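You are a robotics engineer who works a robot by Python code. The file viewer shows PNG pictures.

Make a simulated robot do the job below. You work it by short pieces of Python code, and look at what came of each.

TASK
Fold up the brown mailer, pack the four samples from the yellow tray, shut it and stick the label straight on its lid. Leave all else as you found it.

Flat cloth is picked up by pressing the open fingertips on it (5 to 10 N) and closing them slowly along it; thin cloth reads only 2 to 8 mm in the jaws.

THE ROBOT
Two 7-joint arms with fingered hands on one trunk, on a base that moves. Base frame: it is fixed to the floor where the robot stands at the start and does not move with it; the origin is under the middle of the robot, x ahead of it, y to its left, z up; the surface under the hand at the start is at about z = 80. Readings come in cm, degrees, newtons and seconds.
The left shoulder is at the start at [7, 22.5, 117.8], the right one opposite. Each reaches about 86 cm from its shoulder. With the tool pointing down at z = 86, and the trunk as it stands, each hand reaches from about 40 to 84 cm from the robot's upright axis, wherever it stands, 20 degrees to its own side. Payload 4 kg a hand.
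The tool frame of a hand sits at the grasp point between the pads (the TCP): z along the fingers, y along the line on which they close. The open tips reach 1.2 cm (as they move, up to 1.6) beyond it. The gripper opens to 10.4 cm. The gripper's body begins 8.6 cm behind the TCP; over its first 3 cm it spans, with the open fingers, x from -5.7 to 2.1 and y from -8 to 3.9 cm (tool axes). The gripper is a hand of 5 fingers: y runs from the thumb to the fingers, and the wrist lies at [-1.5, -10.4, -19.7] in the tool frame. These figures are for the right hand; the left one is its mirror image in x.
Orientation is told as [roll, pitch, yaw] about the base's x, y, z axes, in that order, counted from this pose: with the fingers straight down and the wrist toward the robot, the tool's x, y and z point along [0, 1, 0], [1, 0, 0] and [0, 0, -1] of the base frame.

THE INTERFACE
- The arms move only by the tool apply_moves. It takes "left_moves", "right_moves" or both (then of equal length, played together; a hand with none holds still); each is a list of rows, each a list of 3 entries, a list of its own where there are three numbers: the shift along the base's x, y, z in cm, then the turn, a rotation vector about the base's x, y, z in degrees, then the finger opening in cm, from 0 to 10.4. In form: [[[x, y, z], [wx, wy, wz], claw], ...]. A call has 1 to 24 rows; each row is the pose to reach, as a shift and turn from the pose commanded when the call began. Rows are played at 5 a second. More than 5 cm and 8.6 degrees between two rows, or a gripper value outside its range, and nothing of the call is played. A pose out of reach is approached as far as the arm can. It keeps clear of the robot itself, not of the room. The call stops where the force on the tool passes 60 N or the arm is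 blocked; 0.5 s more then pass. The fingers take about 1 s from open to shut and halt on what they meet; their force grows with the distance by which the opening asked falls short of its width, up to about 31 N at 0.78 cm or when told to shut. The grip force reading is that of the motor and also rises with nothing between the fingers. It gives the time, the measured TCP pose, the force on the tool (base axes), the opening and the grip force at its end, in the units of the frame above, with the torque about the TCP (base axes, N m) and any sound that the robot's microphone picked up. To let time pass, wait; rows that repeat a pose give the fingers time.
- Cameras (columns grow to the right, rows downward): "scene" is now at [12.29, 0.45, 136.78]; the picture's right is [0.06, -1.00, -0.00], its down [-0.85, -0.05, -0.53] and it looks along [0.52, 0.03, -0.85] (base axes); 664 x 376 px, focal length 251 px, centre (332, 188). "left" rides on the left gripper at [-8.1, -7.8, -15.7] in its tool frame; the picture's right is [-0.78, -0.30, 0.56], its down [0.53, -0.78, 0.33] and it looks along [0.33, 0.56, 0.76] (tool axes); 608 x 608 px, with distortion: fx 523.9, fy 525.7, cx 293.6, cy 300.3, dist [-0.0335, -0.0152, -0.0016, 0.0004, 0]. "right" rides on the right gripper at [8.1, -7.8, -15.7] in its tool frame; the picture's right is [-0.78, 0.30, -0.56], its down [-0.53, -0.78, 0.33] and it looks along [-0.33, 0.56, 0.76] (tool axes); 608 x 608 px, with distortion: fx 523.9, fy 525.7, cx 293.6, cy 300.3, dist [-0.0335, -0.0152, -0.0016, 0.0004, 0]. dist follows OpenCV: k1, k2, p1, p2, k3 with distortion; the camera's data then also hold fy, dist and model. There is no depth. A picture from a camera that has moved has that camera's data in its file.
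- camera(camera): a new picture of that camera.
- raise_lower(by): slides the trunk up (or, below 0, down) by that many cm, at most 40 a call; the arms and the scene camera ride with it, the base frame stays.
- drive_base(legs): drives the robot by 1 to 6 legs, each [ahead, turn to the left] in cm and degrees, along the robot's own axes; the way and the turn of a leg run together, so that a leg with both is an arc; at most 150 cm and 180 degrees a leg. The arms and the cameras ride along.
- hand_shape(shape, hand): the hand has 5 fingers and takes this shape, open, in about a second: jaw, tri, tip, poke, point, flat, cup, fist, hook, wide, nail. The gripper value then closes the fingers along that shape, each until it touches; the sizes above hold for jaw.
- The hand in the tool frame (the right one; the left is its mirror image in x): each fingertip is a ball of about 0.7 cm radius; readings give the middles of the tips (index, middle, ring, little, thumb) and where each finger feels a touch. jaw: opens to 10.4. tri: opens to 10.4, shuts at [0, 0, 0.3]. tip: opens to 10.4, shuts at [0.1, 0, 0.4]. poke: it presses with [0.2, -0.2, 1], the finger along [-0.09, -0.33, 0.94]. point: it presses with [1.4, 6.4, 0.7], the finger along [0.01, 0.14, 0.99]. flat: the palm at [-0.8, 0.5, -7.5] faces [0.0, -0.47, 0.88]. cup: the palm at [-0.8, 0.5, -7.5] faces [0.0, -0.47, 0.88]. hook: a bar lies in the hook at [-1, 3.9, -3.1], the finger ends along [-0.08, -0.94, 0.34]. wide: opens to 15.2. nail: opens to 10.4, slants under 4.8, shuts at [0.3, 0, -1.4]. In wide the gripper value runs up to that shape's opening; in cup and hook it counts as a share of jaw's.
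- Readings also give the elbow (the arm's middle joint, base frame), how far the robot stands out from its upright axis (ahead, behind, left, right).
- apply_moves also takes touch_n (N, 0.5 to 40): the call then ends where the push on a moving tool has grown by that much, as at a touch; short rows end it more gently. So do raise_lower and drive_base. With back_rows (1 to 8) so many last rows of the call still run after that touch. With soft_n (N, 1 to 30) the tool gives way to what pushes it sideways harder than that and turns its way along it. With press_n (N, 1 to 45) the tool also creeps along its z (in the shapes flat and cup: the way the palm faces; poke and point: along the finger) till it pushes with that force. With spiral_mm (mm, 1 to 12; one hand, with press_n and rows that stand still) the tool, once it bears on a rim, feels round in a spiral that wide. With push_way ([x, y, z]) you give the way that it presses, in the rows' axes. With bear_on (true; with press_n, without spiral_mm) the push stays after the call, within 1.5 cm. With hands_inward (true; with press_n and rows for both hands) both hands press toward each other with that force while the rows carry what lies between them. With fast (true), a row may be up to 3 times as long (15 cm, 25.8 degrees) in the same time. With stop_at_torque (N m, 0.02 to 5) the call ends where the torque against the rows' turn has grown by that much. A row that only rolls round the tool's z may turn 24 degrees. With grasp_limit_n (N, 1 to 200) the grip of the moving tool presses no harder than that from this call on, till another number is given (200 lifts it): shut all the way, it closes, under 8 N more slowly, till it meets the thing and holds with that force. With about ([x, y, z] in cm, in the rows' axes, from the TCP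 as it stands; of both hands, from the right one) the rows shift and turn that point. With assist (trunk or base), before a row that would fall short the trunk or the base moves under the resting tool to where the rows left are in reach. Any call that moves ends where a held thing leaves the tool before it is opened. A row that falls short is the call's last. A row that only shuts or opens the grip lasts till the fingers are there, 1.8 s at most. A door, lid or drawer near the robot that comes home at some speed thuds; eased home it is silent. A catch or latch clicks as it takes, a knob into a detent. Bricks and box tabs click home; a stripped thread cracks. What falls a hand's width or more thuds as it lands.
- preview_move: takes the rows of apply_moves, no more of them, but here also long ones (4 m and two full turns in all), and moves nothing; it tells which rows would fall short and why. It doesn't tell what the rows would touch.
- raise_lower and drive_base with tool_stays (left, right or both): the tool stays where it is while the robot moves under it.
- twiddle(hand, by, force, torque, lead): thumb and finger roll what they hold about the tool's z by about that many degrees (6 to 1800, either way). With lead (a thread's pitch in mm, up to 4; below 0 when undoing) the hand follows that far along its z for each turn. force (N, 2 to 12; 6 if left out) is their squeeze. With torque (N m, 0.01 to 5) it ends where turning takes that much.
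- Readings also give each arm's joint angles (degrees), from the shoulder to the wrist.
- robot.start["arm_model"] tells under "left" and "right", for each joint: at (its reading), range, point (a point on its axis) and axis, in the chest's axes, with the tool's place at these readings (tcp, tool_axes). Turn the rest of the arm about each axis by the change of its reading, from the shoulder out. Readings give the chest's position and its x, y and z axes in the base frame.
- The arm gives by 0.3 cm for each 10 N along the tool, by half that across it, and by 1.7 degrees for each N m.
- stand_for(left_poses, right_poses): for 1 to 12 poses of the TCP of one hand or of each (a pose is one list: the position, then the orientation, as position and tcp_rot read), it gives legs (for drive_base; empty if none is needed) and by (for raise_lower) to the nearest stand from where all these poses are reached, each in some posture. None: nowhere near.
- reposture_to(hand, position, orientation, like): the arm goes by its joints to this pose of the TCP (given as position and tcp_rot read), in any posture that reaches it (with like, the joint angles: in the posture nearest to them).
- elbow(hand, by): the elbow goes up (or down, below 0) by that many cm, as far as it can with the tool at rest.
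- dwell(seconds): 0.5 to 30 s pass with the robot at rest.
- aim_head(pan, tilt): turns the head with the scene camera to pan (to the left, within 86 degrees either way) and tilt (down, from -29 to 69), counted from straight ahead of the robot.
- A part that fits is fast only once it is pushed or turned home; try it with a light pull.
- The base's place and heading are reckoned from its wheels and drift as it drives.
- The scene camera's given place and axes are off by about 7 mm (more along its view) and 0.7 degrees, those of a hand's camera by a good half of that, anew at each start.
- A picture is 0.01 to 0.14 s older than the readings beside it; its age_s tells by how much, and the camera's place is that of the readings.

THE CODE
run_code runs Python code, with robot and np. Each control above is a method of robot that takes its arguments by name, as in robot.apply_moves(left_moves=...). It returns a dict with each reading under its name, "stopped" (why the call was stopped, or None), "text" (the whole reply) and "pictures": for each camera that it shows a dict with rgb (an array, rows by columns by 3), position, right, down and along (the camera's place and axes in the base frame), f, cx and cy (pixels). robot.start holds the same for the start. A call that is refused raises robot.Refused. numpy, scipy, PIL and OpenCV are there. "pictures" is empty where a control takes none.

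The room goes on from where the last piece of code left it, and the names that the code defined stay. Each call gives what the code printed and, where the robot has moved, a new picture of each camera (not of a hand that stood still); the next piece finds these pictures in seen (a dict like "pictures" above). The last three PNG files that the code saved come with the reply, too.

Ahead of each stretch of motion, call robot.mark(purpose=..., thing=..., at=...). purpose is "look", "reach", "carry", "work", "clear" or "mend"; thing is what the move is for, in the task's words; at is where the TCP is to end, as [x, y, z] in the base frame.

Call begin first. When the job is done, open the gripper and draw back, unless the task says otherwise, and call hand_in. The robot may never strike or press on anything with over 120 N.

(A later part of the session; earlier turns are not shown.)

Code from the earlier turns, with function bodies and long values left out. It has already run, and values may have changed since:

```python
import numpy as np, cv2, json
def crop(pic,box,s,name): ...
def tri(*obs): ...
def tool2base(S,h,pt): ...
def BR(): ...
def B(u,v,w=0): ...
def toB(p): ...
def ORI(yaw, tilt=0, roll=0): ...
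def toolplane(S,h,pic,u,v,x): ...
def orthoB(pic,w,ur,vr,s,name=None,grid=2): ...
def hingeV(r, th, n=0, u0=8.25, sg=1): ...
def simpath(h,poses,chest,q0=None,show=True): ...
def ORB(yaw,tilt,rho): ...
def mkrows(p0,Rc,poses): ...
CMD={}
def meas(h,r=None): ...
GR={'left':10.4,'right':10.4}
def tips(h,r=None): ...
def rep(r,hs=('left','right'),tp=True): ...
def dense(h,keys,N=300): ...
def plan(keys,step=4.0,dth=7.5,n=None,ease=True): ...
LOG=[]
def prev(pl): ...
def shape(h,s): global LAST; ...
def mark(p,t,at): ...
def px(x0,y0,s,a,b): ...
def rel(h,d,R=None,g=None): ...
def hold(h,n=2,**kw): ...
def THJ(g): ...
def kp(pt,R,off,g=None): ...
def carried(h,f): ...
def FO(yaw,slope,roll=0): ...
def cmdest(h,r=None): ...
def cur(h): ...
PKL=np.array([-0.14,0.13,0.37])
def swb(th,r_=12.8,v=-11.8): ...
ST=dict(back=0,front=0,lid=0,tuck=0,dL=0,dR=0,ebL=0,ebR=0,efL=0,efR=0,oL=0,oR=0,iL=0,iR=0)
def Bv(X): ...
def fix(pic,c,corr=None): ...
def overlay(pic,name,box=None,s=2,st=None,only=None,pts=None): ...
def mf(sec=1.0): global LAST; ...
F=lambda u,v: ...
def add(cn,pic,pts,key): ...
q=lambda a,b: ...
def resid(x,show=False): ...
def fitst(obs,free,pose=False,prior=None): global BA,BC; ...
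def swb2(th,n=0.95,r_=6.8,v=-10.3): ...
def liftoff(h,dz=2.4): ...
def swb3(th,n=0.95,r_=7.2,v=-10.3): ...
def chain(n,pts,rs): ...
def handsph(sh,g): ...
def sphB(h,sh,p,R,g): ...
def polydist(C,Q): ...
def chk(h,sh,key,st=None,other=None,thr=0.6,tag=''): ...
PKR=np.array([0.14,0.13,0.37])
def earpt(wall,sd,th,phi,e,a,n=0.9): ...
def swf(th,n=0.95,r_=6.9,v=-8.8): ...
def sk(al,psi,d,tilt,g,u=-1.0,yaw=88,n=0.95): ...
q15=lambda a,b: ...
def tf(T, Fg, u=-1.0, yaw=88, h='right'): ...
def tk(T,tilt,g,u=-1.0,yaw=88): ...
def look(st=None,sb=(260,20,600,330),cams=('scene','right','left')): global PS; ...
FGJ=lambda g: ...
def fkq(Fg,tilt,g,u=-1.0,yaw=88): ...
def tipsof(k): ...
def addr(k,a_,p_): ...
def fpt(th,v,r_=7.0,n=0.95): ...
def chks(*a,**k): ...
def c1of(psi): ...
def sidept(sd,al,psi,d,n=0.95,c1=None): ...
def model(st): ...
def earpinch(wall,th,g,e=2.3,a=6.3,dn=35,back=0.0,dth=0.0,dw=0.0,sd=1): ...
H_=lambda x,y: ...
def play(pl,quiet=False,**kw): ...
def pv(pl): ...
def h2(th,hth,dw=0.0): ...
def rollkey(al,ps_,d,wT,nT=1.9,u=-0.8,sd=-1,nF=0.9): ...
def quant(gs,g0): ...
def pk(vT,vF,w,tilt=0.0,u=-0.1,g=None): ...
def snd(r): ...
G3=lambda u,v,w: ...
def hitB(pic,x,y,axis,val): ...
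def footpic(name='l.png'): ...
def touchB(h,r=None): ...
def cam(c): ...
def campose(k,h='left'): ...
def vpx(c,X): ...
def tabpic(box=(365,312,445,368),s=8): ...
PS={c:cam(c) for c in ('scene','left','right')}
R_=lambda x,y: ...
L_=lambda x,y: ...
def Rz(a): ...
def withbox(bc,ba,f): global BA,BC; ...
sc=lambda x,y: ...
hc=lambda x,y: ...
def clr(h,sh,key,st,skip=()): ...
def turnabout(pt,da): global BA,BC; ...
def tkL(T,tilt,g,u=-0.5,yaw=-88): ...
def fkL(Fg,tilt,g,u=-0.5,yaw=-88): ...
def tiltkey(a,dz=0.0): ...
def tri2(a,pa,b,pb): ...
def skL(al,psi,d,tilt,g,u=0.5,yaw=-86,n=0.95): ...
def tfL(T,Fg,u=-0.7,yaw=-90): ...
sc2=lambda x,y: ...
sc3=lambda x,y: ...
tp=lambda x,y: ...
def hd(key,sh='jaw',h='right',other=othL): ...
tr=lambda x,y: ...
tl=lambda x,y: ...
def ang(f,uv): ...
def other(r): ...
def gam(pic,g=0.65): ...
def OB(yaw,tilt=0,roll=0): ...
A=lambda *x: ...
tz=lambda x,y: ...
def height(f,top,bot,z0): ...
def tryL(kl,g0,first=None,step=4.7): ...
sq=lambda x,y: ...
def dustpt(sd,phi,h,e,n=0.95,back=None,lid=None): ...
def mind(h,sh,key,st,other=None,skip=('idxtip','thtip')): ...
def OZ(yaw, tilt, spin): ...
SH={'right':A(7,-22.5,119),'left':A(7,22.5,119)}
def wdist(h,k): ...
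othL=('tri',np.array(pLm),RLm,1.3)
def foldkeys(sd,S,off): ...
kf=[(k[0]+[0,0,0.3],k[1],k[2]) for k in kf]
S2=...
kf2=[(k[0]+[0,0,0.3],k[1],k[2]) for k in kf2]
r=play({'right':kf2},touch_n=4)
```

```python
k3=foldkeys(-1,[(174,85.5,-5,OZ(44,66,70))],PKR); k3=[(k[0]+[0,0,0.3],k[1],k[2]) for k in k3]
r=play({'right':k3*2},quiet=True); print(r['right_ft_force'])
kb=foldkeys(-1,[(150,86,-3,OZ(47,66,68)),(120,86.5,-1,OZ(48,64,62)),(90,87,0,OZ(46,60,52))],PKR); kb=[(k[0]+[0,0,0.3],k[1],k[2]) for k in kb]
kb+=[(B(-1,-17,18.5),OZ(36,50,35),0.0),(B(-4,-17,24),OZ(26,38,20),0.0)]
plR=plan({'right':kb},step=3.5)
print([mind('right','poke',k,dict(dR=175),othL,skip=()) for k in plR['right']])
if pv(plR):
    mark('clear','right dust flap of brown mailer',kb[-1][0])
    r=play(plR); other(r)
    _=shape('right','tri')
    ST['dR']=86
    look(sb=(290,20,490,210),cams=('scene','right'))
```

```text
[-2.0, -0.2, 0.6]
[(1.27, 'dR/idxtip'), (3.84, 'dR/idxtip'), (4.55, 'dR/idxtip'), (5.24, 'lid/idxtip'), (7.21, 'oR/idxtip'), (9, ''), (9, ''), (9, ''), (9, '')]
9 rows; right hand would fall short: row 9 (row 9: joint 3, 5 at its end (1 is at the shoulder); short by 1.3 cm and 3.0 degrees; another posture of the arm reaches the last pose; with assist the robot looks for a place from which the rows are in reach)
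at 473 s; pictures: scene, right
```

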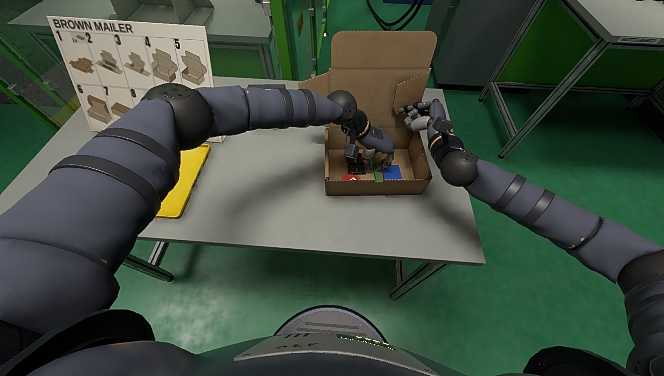

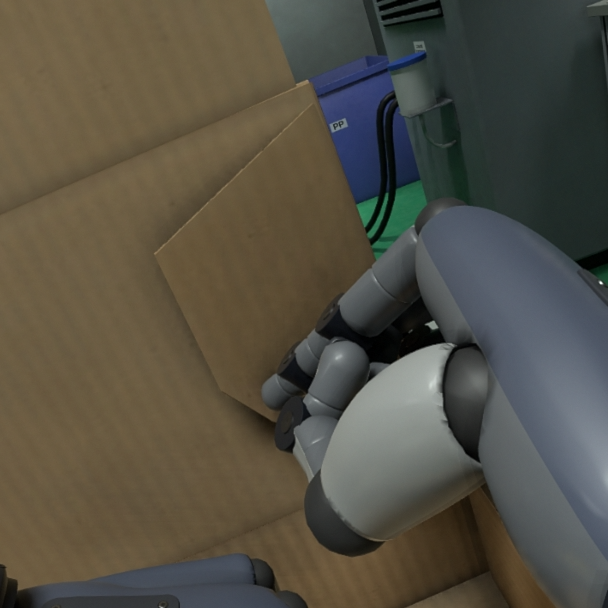

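```python
kb=foldkeys(-1,[(150,86,-3,OZ(50,67,68)),(120,86.5,-1,OZ(58,69,66)),(88,87,0,OZ(66,68,62))],PKR); kb=[(k[0]+[0,0,0.3],k[1],k[2]) for k in kb]
for mid in ([(B(2,-18,18),OZ(66,52,50),0.0),(B(0,-19,25),OZ(48,34,25),0.0)],):
    kk=kb+mid
    plR=plan({'right':kk},step=3.5); pv(plR)
    pT=B(9.9,4,29.6); RT=ORI(0,6)
    ku=[(B(3,-9,35),OZ(20,18,6),0.0),(pT+[0,0,6],RT,0.0),(pT,RT,0.0)]
    pv(plan({'right':kk+ku},step=4))
```

```text
11 rows; every row is in reach
20 rows; every row is in reach
at 473 s; pictures: scene
```

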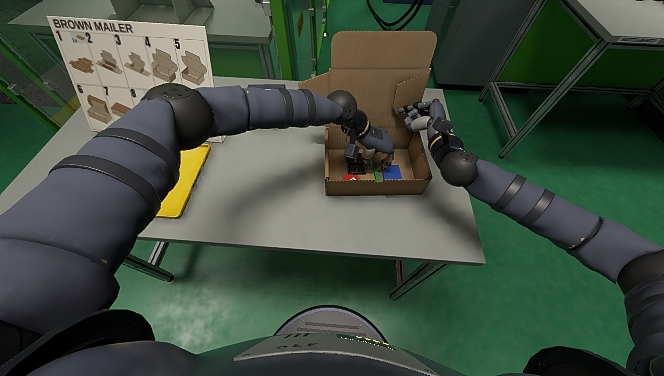

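```python
print(mind('right','tri',(kk[-1][0],kk[-1][1],10.4),dict(dR=85),othL,skip=()))
mark('clear','right dust flap of brown mailer',kk[-1][0])
r=play(plR); other(r)
mark('reach','tuck flap of brown mailer',pT)
_=shape('right','tri')
ST['dR']=86
look(sb=(290,20,490,210),cams=('scene','right'))
```

```text
(6.47, 'dR/idxtip')
t 475.5 stopped: None | chest [-0.25, 0.08, 119.19]
  right tcpB [-1.000e-02 -1.914e+01  2.518e+01] rot [15.9, -30.5, 23.8] F [-0.4, 0.5, 0.2] T [0.01, -0.03, 0.02] w 0.0 0.1 q [35.7, 70.8, -31.2, 108.1, 94.1, -32.8, -3.3] elb [15.21, -53.3, 110.9]
     tipsB [[-0.1, -18.72, 24.91], [-1.73, -21.99, 28.64], [-1.58, -23.81, 28.8], [-1.39, -25.13, 29.06], [-2.09, -20.4, 28.61]]
  > left_still pressing with: 18
  > left_touch: [-, [1.06, 0.71, 1.06], -, -, [-0.43, -1.5, 1.13]]
  > right joints allow a turn about the tool's z of: [0.0, -170.0]
OTHER: []
right tri [[0.7, 5.4, 0.42], [-0.88, 5.15, 0.49], [-2.51, -0.73, -5.53], [-3.69, -0.89, -6.21], [-0.08, -5.6, 0.28]] 9.5
at 477 s; pictures: scene, right, s.png, r.png
```

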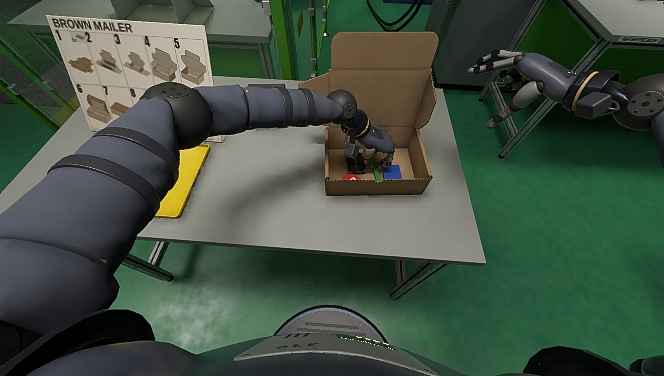

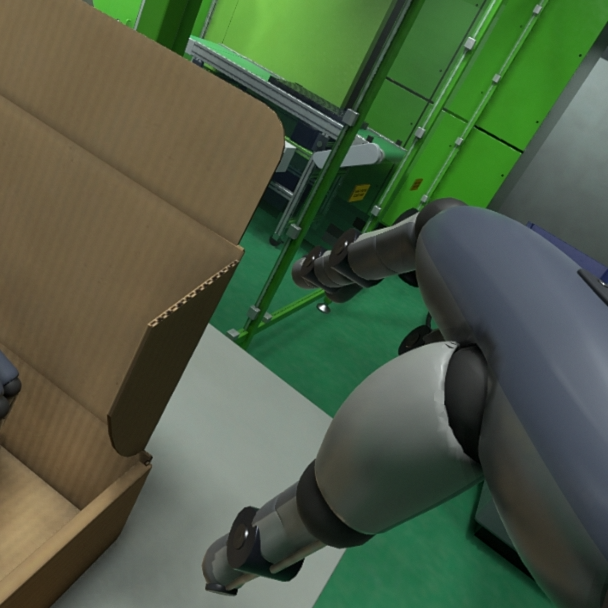

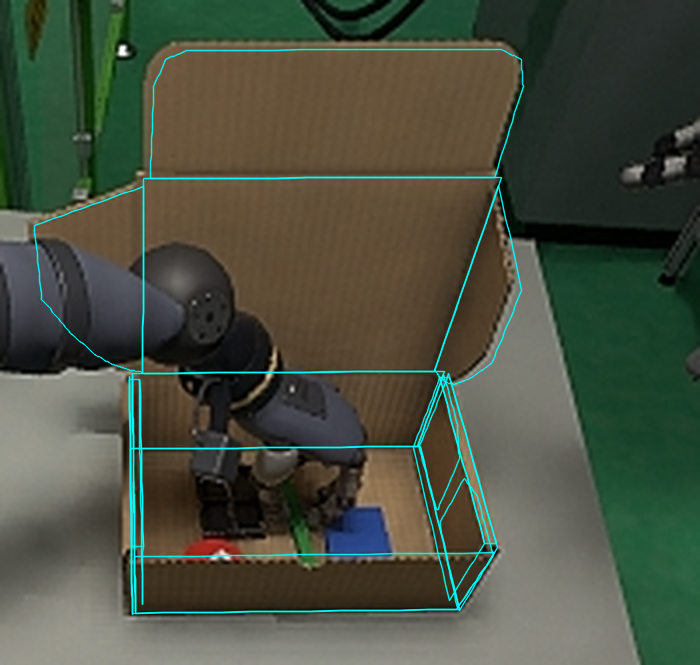

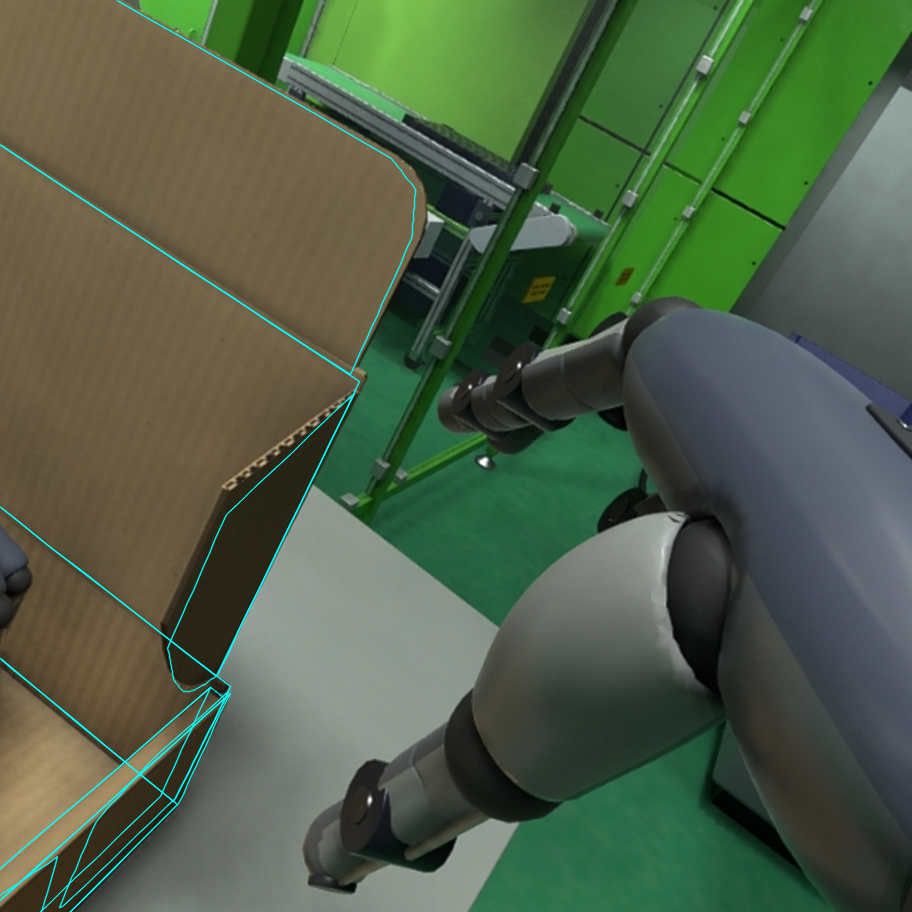

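```python
s4=lambda x,y:(290+x/3.5-.5,20+y/3.5-.5)
M=model(ST); print(M['tuck'].round(1)); print(M['lid'].round(1))
obs=[('scene',PS['scene'],G3(-8.35,12.85,0),s4(123,613)),('scene',PS['scene'],G3(-8.3,-12.8,0),s4(461,609)),('scene',PS['scene'],('lid',1),s4(139,173)),('scene',PS['scene'],('lid',2),s4(500,171)),
('scene',PS['scene'],('dL',6),s4(29,222)),('scene',PS['scene'],('dR',6),s4(503,211)),('right',PS['right'],('dR',6),hc(222,488)),('right',PS['right'],('dR',5),hc(161,625)),('right',PS['right'],('lid',2),hc(364,372)),('right',PS['right'],('back',2),hc(224,683))]
fitst(obs,['back','lid','dR'],pose=True)
fr=fix(PS['right'],'right'); fs=fix(PS['scene'],'scene')
X,e=tri((fr,*hc(364,372)),(fs,*s4(500,171))); print('lid corner',toB(X),e)
X,e=tri((fr,*hc(410,165)),(fs,*s4(514,48))); print('tuck corner',toB(X),e)
```

```text
[[  9.7  11.1  24.5]
 [ 10.1  11.   30.1]
 [ 10.2  10.3  31.6]
 [ 10.2   9.   32.1]
 [ 10.2  -9.   32.1]
 [ 10.2 -10.3  31.6]
 [ 10.1 -11.   30.1]
 [  9.7 -11.1  24.5]]
[[  8.8  11.6   8.6]
 [  9.7  11.6  24.5]
 [  9.7 -11.6  24.5]
 [  8.8 -11.6   8.6]]
{'back': np.float64(88.0), 'lid': np.float64(-4.3), 'dR': np.float64(90.6)} [55.58 -7.88 80.  ] 5.47 res 25.8 5.44
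lid corner [  9.80222159 -11.73044189  24.74714991] [np.float64(0.02394049537266894), np.float64(0.023940495372684962)]
tuck corner [ 10.04006094 -10.00137453  32.15883466] [np.float64(0.026359004561037434), np.float64(0.026359004561036094)]
at 477 s; pictures: none, as the robot has not moved
```

```python
ST.update(back=87,lid=-1.2,dR=90)
CMD.pop('left',None); pl0,Rl0=cur('left'); pm=np.array(meas('left')[0]); Rm=meas('left')[1]
pT=B(10.05,4,29.6); RT=ORI(0,5)
kr=[(B(2,-11,33),OZ(26,22,10),6.0),(B(7.5,-1,35.6),OZ(6,9,2),4.0),(pT+[0,0,5.4],RT,4.0)]
kl=[(pm+[0,0,2.5],Rm,1.35),(pm+BR()@A(-1.5,2,9.8),ORI(-87,3),1.35),(B(-1.5,14,13.5),ORI(-80,24),1.35),(B(0,23,14),ORI(-72,45),1.35)]
pl=plan({'right':kr,'left':kl},step=4)
pl['right']=[(k[0],k[1],g) for k,g in zip(pl['right'],quant([k[2] for k in pl['right']],10.4))]
for a,b in zip(pl['right'],pl['left']): print(toB(a[0]).round(1),round(a[2],1),mind('right','tri',a,{},('tri',*b),skip=()),'|',toB(b[0]).round(1),mind('left','tri',b,{},None,skip=()))
pv(pl)
```

```text
[ -0.1 -18.6  26.3] 9.9 (7.23, 'tuck/idxtip') | [ 0.3 -1.   2.8] (1.55, 'base/midtip')
[  0.3 -16.7  28.6] 8.9 (6.27, 'tuck/idxtip') | [-0.  -0.7  6.4] (3.39, 'lid/kn')
[  0.8 -14.7  30.6] 7.8 (5.58, 'tuck/idxtip') | [-0.8  0.2  9.9] (4.38, 'lid/kn')
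[  1.5 -12.4  32.3] 6.7 (4.89, 'tuck/midtip') | [-1.5  2.3 11.9] (5.2, 'lid/kn')
[ 2.4 -9.8 33.5] 5.8 (4.32, 'tuck/midtip') | [-1.7  5.9 12.6] (5.07, 'iL/thtip')
[ 3.7 -7.4 34.4] 5.2 (3.71, 'tuck/midtip') | [-1.7  9.5 13.1] (3.22, 'iL/thtip')
[ 5.2 -4.9 35.1] 4.8 (3.28, 'tuck/midtip') | [-1.6 13.2 13.4] (3.65, 'sL/thtip')
[ 6.7 -2.5 35.5] 4.3 (3.04, 'tuck/midtip') | [-1.3 16.4 13.7] (5.21, 'sL/idxtip')
[ 8.1  0.1 35.6] 4.3 (2.93, 'tuck/midtip') | [-0.9 19.3 13.9] (6.25, 'dL/lit')
[ 9.4  2.7 35.3] 4.3 (2.99, 'tuck/midtip') | [-0.3 21.8 14. ] (7.75, 'dL/ring')
[10.  4. 35.] 4.3 (3.11, 'tuck/midtip') | [ 0. 23. 14.] (7.86, 'dL/midtip')
11 rows; every row is in reach
at 477 s; pictures: scene
```

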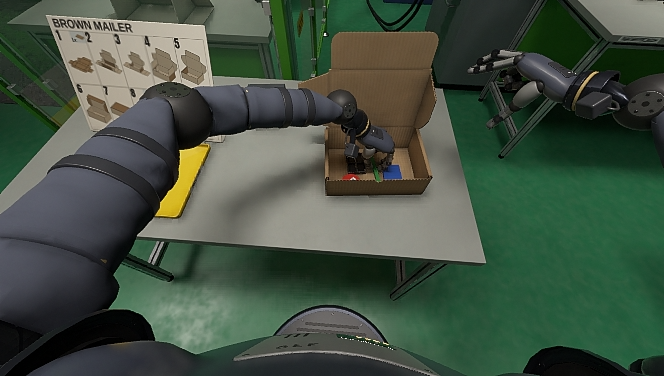

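```python
mark('reach','tuck flap and left dust flap of brown mailer',pT)
r=play(pl); 
print(r['left_touch'] if 'left_touch' in r else None)
look(sb=(290,20,490,210))
```

```text
t 478.1 stopped: stopped in row 5 (left hand): the held thing left the tool; the commanded pose is now the measured one | chest [0.12, -0.75, 119.16]
  right tcpB [  0.95 -15.22  30.59] rot [9.0, -25.5, 21.9] F [-0.7, -0.2, -0.3] T [0.06, 0.01, 0.02] w 5.69 10.1 q [53.8, 61.3, -36.1, 114.5, 67.6, -54.4, 24.0] elb [21.58, -51.06, 110.56]
     tipsB [[3.96, -13.36, 31.97], [4.56, -14.97, 31.79], [-0.85, -19.34, 35.17], [-0.84, -20.45, 35.47], [-1.6, -15.95, 28.96]]
  left tcpB [-0.9  -0.25  9.53] rot [0.3, -1.8, -82.1] F [-0.2, -0.6, -0.6] T [0.08, 0.0, -0.02] w 1.48 0.0 q [87.8, 15.1, -105.5, 78.2, -69.4, 37.7, 149.5] elb [39.31, 29.32, 117.62]
     tipsB [[-1.75, -1.7, 9.27], [0.0, -1.68, 9.13], [1.57, 0.73, 15.13], [2.65, 0.87, 15.75], [-0.94, 1.17, 9.16]]
  > left joints allow a turn about the tool's z of: [70.0, -10.0]
  > right joints allow a turn about the tool's z of: [140.0, -190.0]
  > stopped in row 5 (left hand): the held thing left the tool; the commanded pose is now the measured one
None
at 478 s; pictures: scene, right, left, s.png, r.png, l.png
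```

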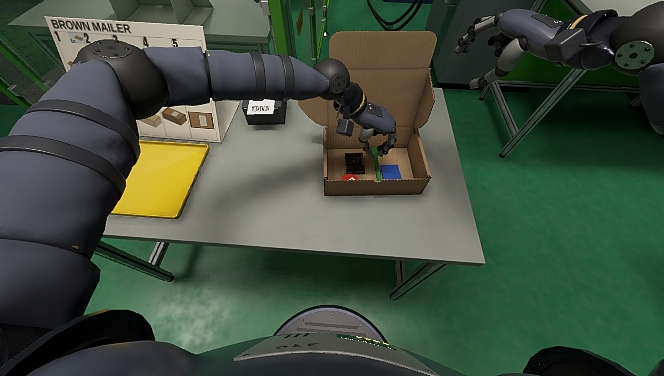

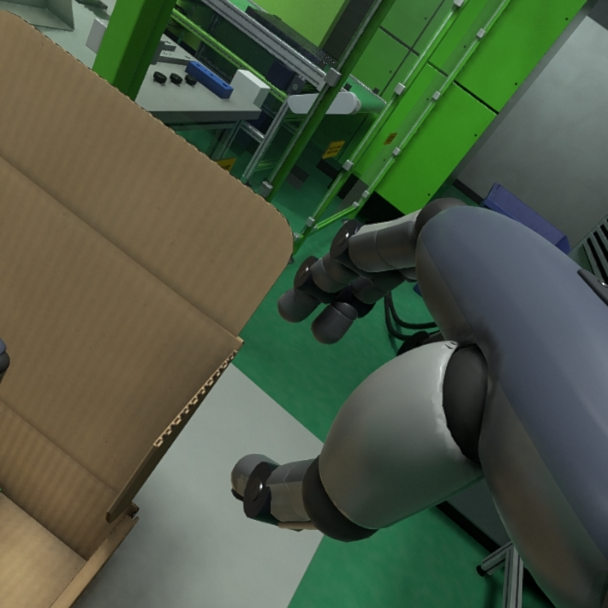

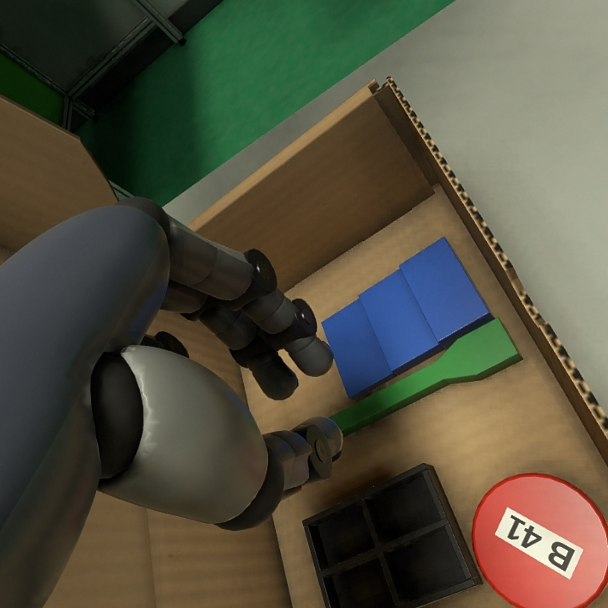

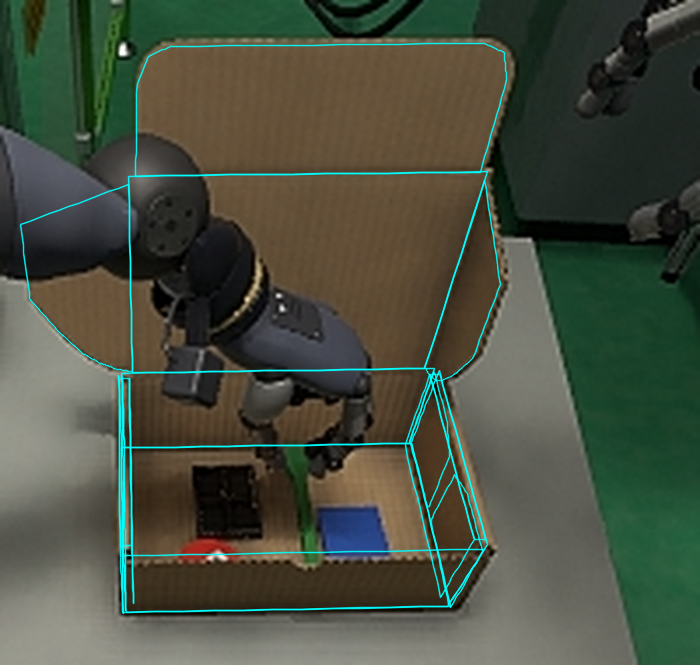

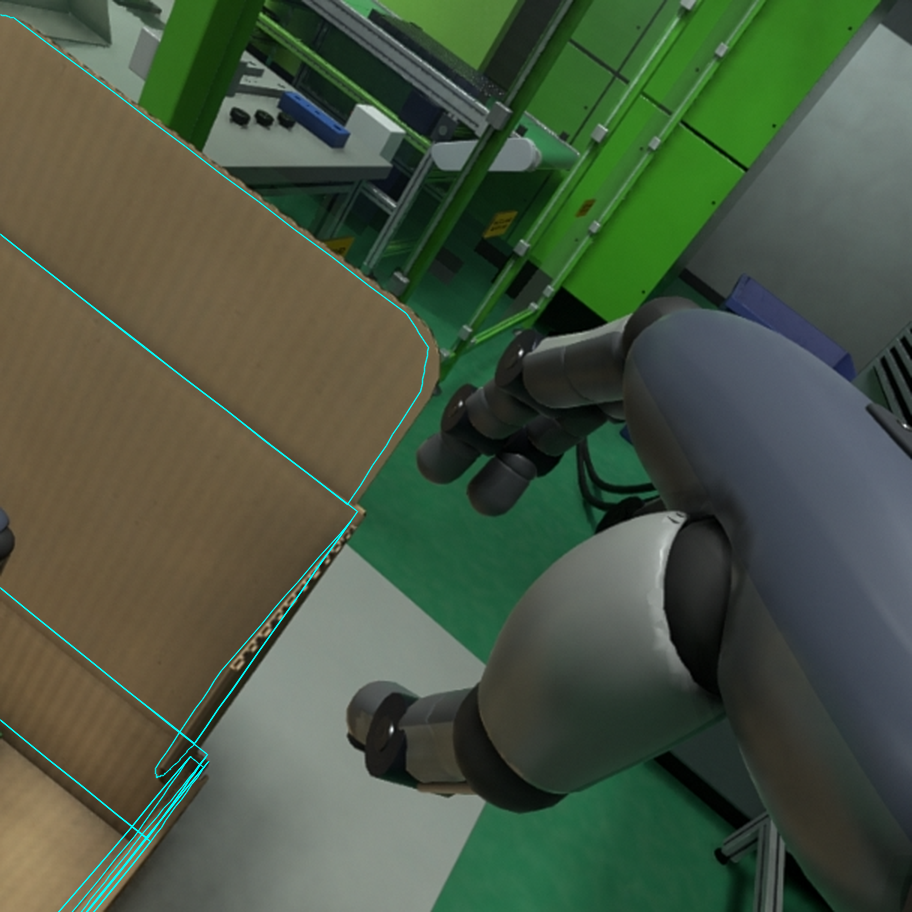

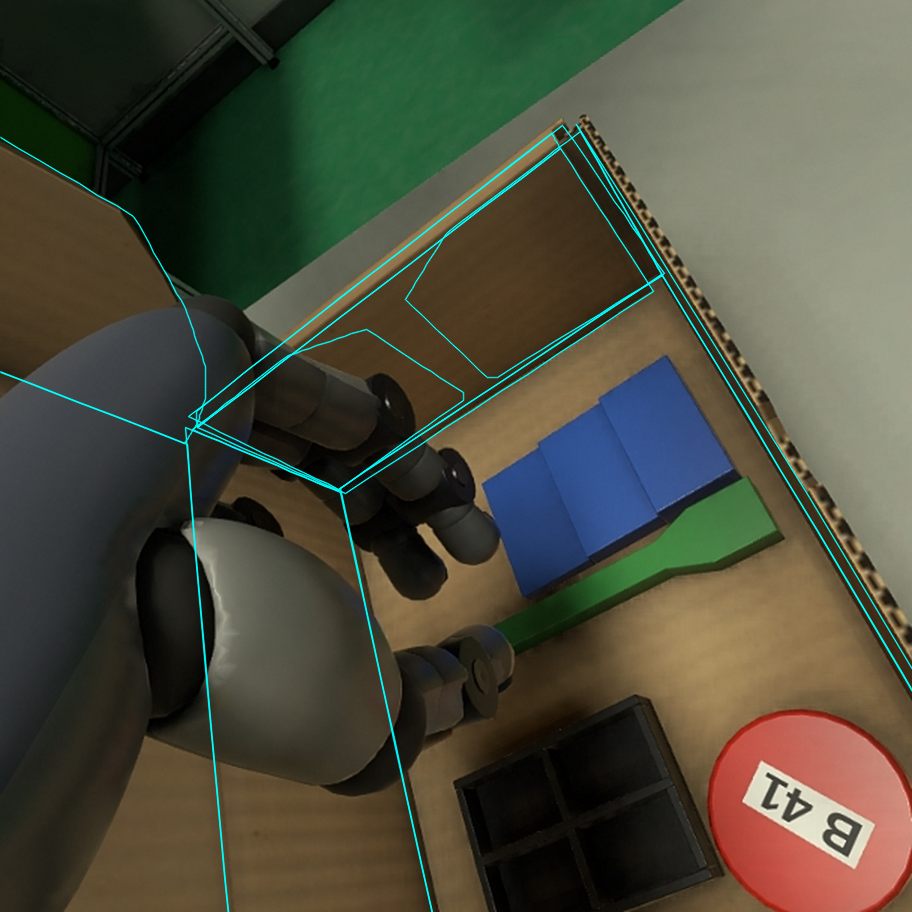

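```python
fl=fix(PS['left'],'left'); _=orthoB(fl,0.25,(-10,10),(-13,10),40,'o.png',1)
print('bar',hitB(fl,*hc(747,477),2,1.05),hitB(fl,*hc(781,533),2,1.05),'plate',hitB(fl,*hc(667,355),2,1.25),hitB(fl,*hc(734,468),2,1.25),'floor edge',hitB(fl,*hc(657,280),2,0.25),hitB(fl,*hc(905,672),2,0.25))
GR['left']=1.35; GR['right']=5.8; CMD.clear()
kr=[(B(3,-9,34),OZ(24,20,9),5.0),(B(7.5,-1,35.6),OZ(6,9,2),4.0),(pT+[0,0,5.4],RT,4.0)]
kl=[(B(-1.5,3,12),ORI(-86,6),1.35),(B(-1.5,14,13.5),ORI(-80,24),1.35),(B(0,23,14),ORI(-72,45),1.35)]
pl=plan({'right':kr,'left':kl},step=4)
pl['right']=[(k[0],k[1],g) for k,g in zip(pl['right'],quant([k[2] for k in pl['right']],5.8))]
if pv(pl):
    r=play(pl); other(r)
    _=shape('left','poke'); GR['left']=0.0
    look(sb=(230,10,480,210))
```

```text
bar [-7.33 -3.32  1.05] [-7.38 -1.24  1.05] plate [-7.06 -8.63  1.25] [-7.14 -3.7   1.25] floor edge [ -8.01 -12.48   0.25] [-8.34  3.43  0.25]
8 rows; every row is in reach
t 480.9 stopped: None | chest [0.03, -0.03, 119.59]
  right tcpB [ 9.93  4.9  35.3 ] rot [-0.1, -4.7, 5.6] F [0.1, -0.2, 0.8] T [0.01, -0.07, -0.01] w 4.3 0.1 q [86.6, 12.5, -57.4, 80.0, 45.4, -94.5, 47.1] elb [39.47, -27.78, 118.68]
     tipsB [[12.67, 5.85, 35.11], [12.85, 4.06, 35.16], [8.8, 2.36, 40.6], [8.68, 1.24, 41.49], [7.06, 4.9, 34.71]]
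  left tcpB [2.000e-02 2.345e+01 1.389e+01] rot [-0.2, -45.3, -66.8] F [-0.3, -0.3, 0.4] T [-0.01, 0.0, 0.0] w 1.48 0.1 q [40.6, 59.6, -58.0, 96.0, -23.7, 34.9, 84.1] elb [19.76, 49.9, 106.21]
     tipsB [[-0.5, 22.0, 14.63], [1.22, 22.42, 14.61], [1.09, 28.49, 17.33], [1.98, 29.29, 17.72], [-0.2, 24.19, 12.64]]
  > left joints allow a turn about the tool's z of: [360.0, -190.0]
  > right joints allow a turn about the tool's z of: [90.0, -100.0]
OTHER: []
left poke [[-0.21, 0.49, 0.44], [0.9, -0.29, -4.5], [2.55, -0.7, -4.93], [3.8, -0.84, -5.52], [-1.21, 0.19, -3.86]] 0.01
at 483 s; pictures: scene, right, left, s.png, r.png, l.png
```

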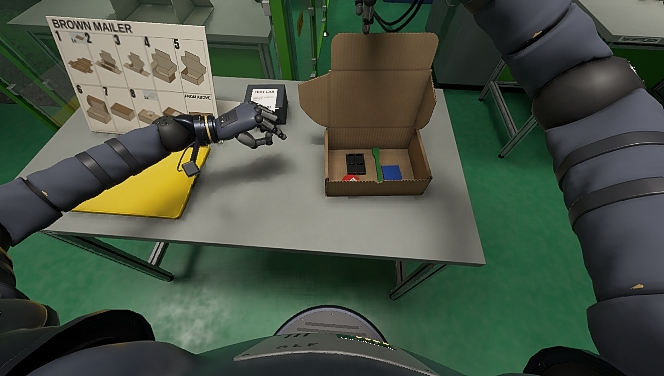

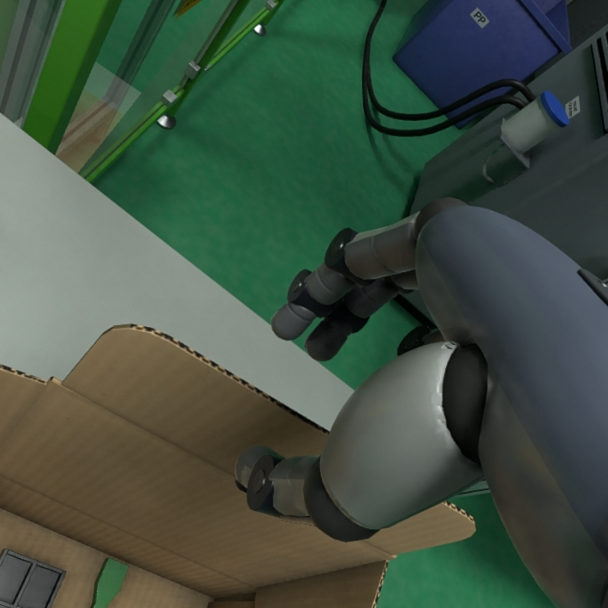

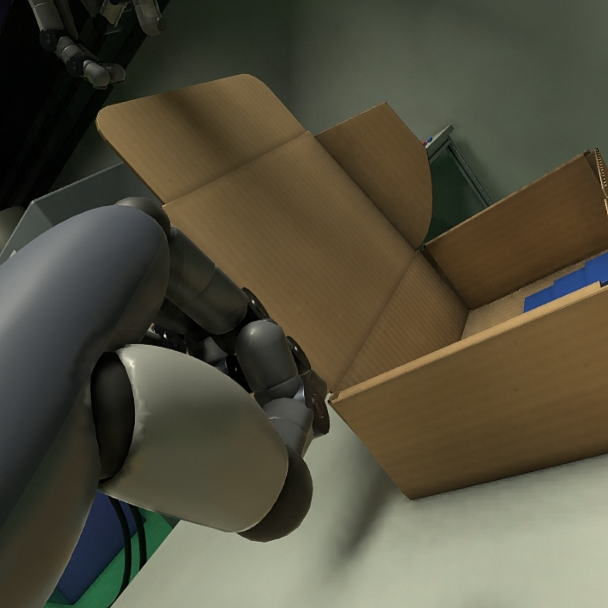

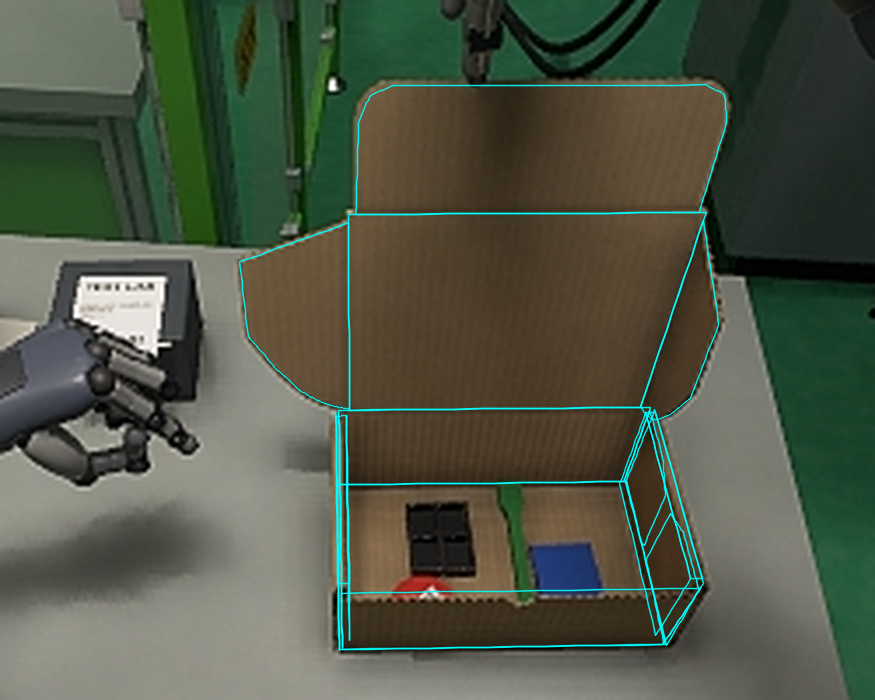

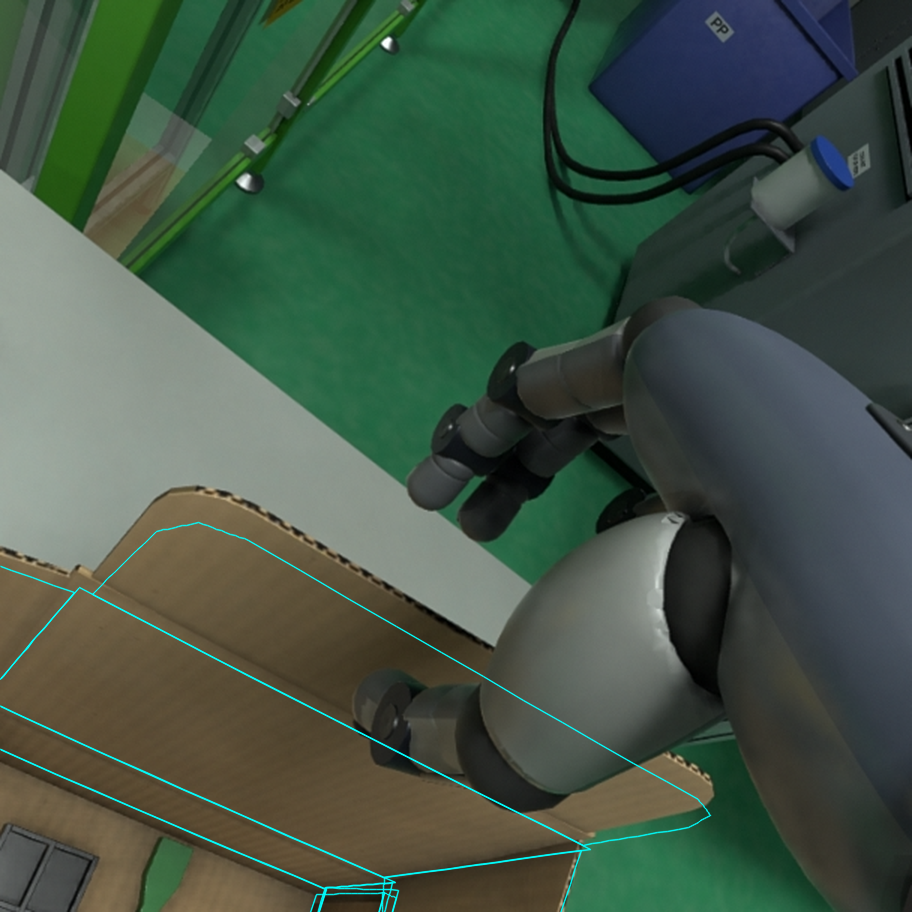

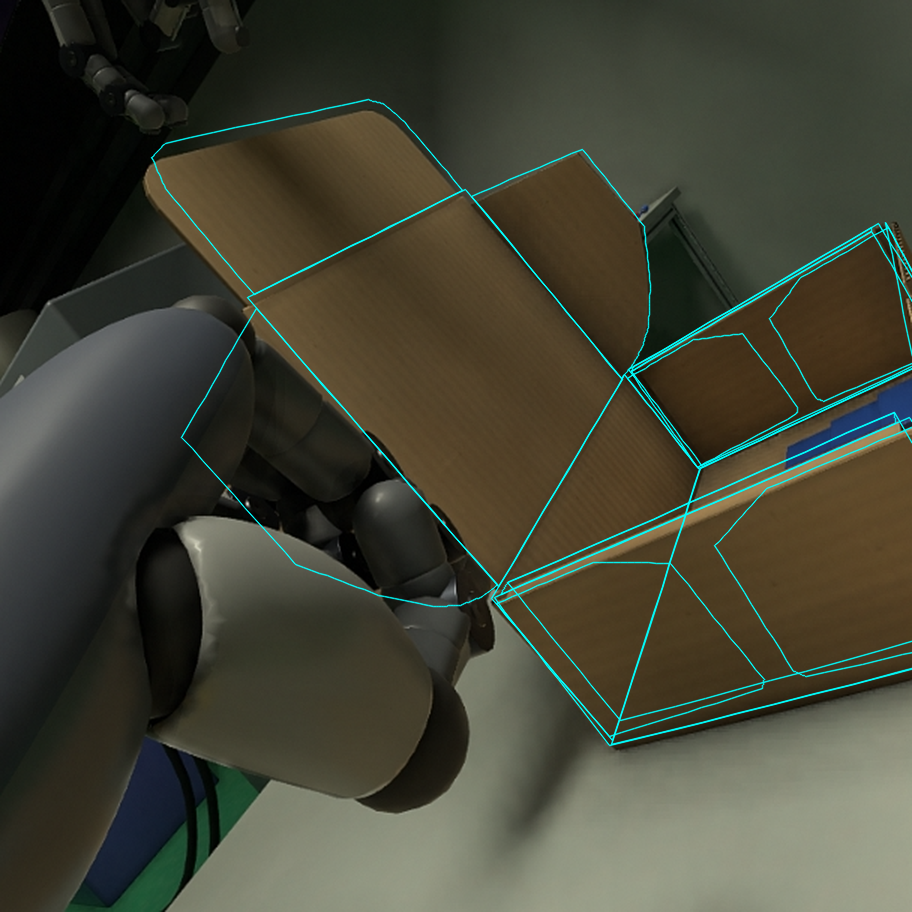

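```python
PS=look(ST)
```

```text
at 483 s; pictures: s.png, r.png, l.png
```

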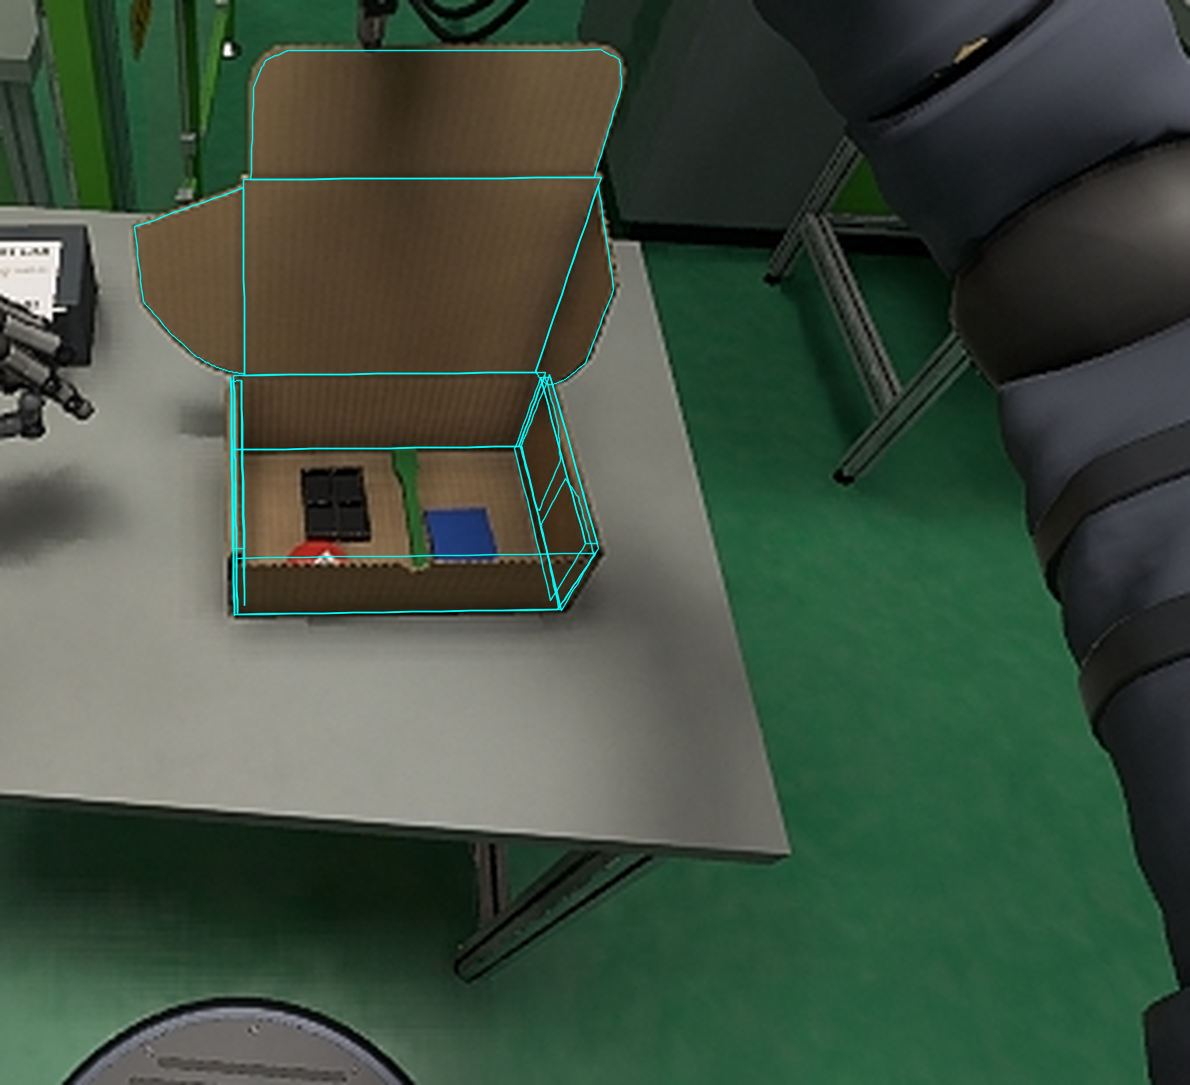

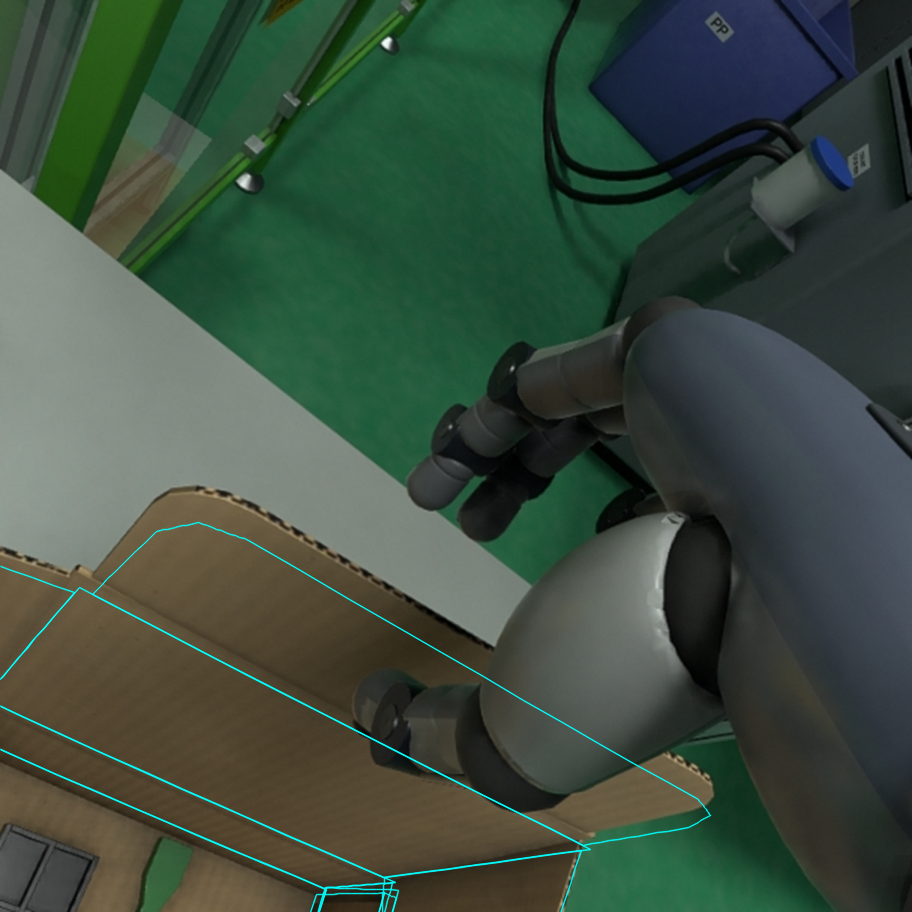

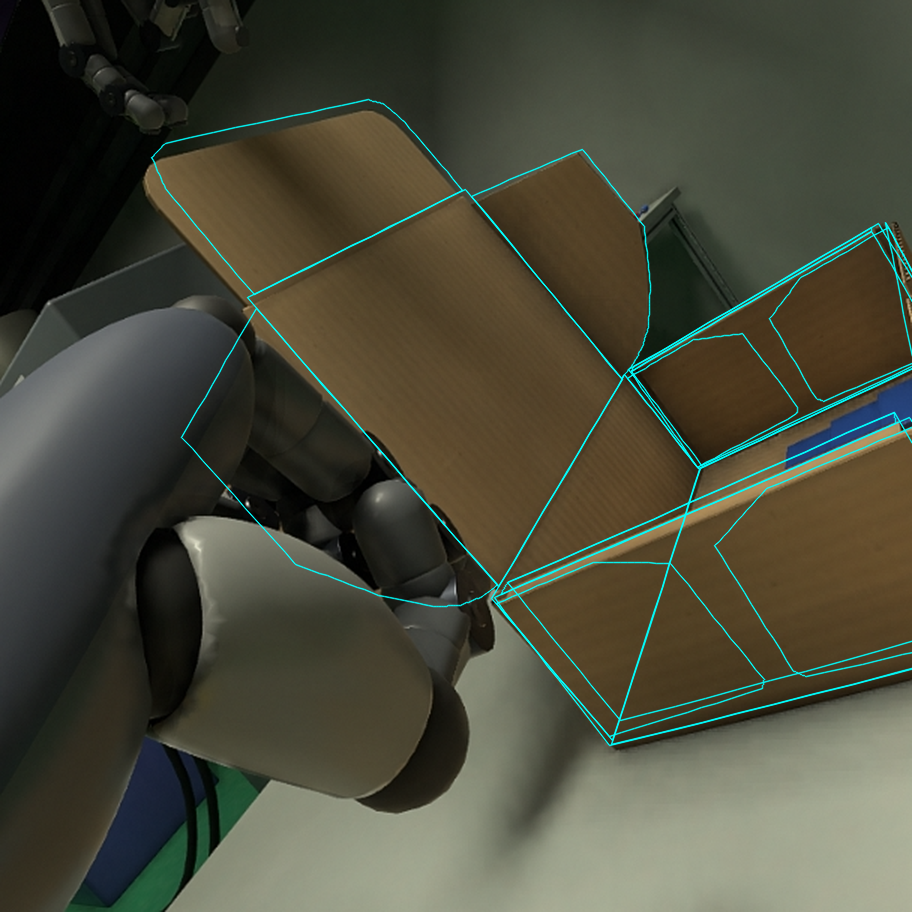

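```python
ST['lid']=-2.2; ST['tuck']=0
M=model(ST); print(M['tuck'].round(2)); print(M['dL'].round(2)); print(M['lid'].round(2))
print(toB(cur('left')[0]),toB(cur('right')[0]))
S=[(-8,87,-2.2,OZ(-72,77,-62)),(20,87,-2.2,OZ(-69,75,-63)),(45,87,-2.2,OZ(-66,74,-63)),(75,87,-2.2,OZ(-62,72,-64)),(105,87,-2.2,OZ(-59,70,-65)),(130,87,-2.2,OZ(-54,68,-67)),(152,87,-2.2,OZ(-49,67,-68)),(172,87,-2.2,OZ(-44,66,-70))]
KL=foldkeys(1,S,PKL)
kR=(B(10.5,4,29.6),ORI(0,0),0.3)
for s,k in zip(S,KL):
    print(s[0],toB(k[0]).round(1),round(wdist('left',k),1),mind('left','poke',k,{'dL':s[0]},other=('tri',)+kR))
print(SH, wdist('right',kR))
```

```text
[[ 10.13  11.1   24.46]
 [ 10.64  10.95  30.04]
 [ 10.78  10.3   31.53]
 [ 10.82   9.    32.03]
 [ 10.82  -9.    32.03]
 [ 10.78 -10.3   31.53]
 [ 10.64 -10.95  30.04]
 [ 10.13 -11.1   24.46]]
[[ 8.7  11.55  8.68]
 [ 8.72 12.75  8.98]
 [ 8.78 14.05  9.57]
 [ 8.86 15.25 10.47]
 [ 9.04 16.95 12.46]
 [ 9.31 18.85 15.45]
 [ 9.84 18.85 21.23]
 [10.08 11.55 23.92]]
[[  8.69  11.55   8.58]
 [ 10.13  11.55  24.46]
 [ 10.13 -11.55  24.46]
 [  8.69 -11.55   8.58]]
[1.92399784e-02 2.33916158e+01 1.38700000e+01] [ 9.94220899  4.92061457 35.29      ]
-8 [10.7 17.  13.9] 49.6 (0.31, 'dL/idx')
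20 [ 8.1 17.2 14.2] 46.0 (0.91, 'dL/idx')
45 [ 5.9 16.3 14.4] 43.3 (1.08, 'dL/idx')
75 [ 4.1 14.2 14.5] 40.7 (1.22, 'dL/idx')
105 [ 3.6 11.4 14.6] 40.0 (1.27, 'dL/idx')
130 [ 4.2  9.2 14.6] 40.4 (1.22, 'dL/idx')
152 [ 5.6  7.6 14.4] 41.9 (1.14, 'dL/idx')
172 [ 7.2  6.7 14.3] 43.6 (1.04, 'dL/idx')
{'right': array([  7. , -22.5, 119. ]), 'left': array([  7. ,  22.5, 119. ])} 52.40246321570975
at 483 s; pictures: none, as the robot has not moved
```

```python
o0=OZ(-72,77,-62)
pB=dustpt(1,-12,5.6,5.3,0.95,87,-2.2)+A(0,0,0.3)
kin=kp(pB,o0,PKL,0.0)
kout=kp(pB+BR()@A(0.3,4.2,0.3),OZ(-72,74,-55),PKL,0.0)
kmid=kp(B(6.5,23.6,14.6),OZ(-72,62,-32),PKL,0.0)
kr=[(B(10.6,4.3,33.0),ORI(0,2),3.4),(B(10.6,4.0,29.7),ORI(0,0),2.6)]
pl=plan({'left':[kmid,kout,kin],'right':kr},step=4)
gs=quant([k[2] for k in pl['right']],GR['right']); pl['right']=[(k[0],k[1],g) for k,g in zip(pl['right'],gs)]
for a,b in zip(pl['left'],pl['right']):
    print(toB(a[0]).round(1),mind('left','poke',a,{},skip=()),toB(b[0]).round(1),round(b[2],2),mind('right','tri',b,{},skip=()))
N,C,Rr_=sphB('left','poke',*kin); Cb=np.array([B(*c) for c in C]); print('max x',(Cb[:,0]+Rr_).max(),'min z',(Cb[:,2]-Rr_).min())
pv(pl)
```

```text
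[ 0.6 23.7 14. ] (8.7, 'dL/ring') [10.   4.8 35. ] 4.25 (2.87, 'tuck/midtip')
[ 1.8 24.  14.2] (8.35, 'dL/idxtip') [10.3  4.7 34.5] 4.25 (2.59, 'tuck/midtip')
[ 3.1 24.2 14.4] (7.39, 'dL/idxtip') [10.4  4.5 34. ] 3.76 (2.16, 'tuck/midtip')
[ 4.3 24.2 14.5] (6.41, 'dL/idxtip') [10.6  4.4 33.4] 3.76 (1.96, 'tuck/midtip')
[ 5.6 24.1 14.6] (5.47, 'dL/idxtip') [10.6  4.3 32.9] 3.37 (1.6, 'tuck/midtip')
[ 7.  23.9 14.6] (4.62, 'dL/idxtip') [10.6  4.2 32.3] 3.37 (1.53, 'tuck/idxtip')
[ 8.7 23.4 14.6] (3.66, 'dL/idxtip') [10.6  4.1 31.7] 3.37 (1.5, 'tuck/mid')
[10.4 22.6 14.6] (3.02, 'dL/idxtip') [10.6  4.1 31.1] 2.94 (1.28, 'tuck/mid')
[11.3 21.5 14.5] (2.59, 'dL/idxtip') [10.6  4.  30.6] 2.94 (1.27, 'tuck/mid')
[11.2 18.8 14.3] (1.53, 'dL/idxtip') [10.6  4.  30. ] 2.94 (0.89, 'tuck/ring')
[11.  16.9 14.2] (0.48, 'dL/th') [10.6  4.  29.7] 2.94 (0.6, 'tuck/ring')
max x 67.21058299291367 min z 87.75843243900853
11 rows; every row is in reach
at 483 s; pictures: scene
```

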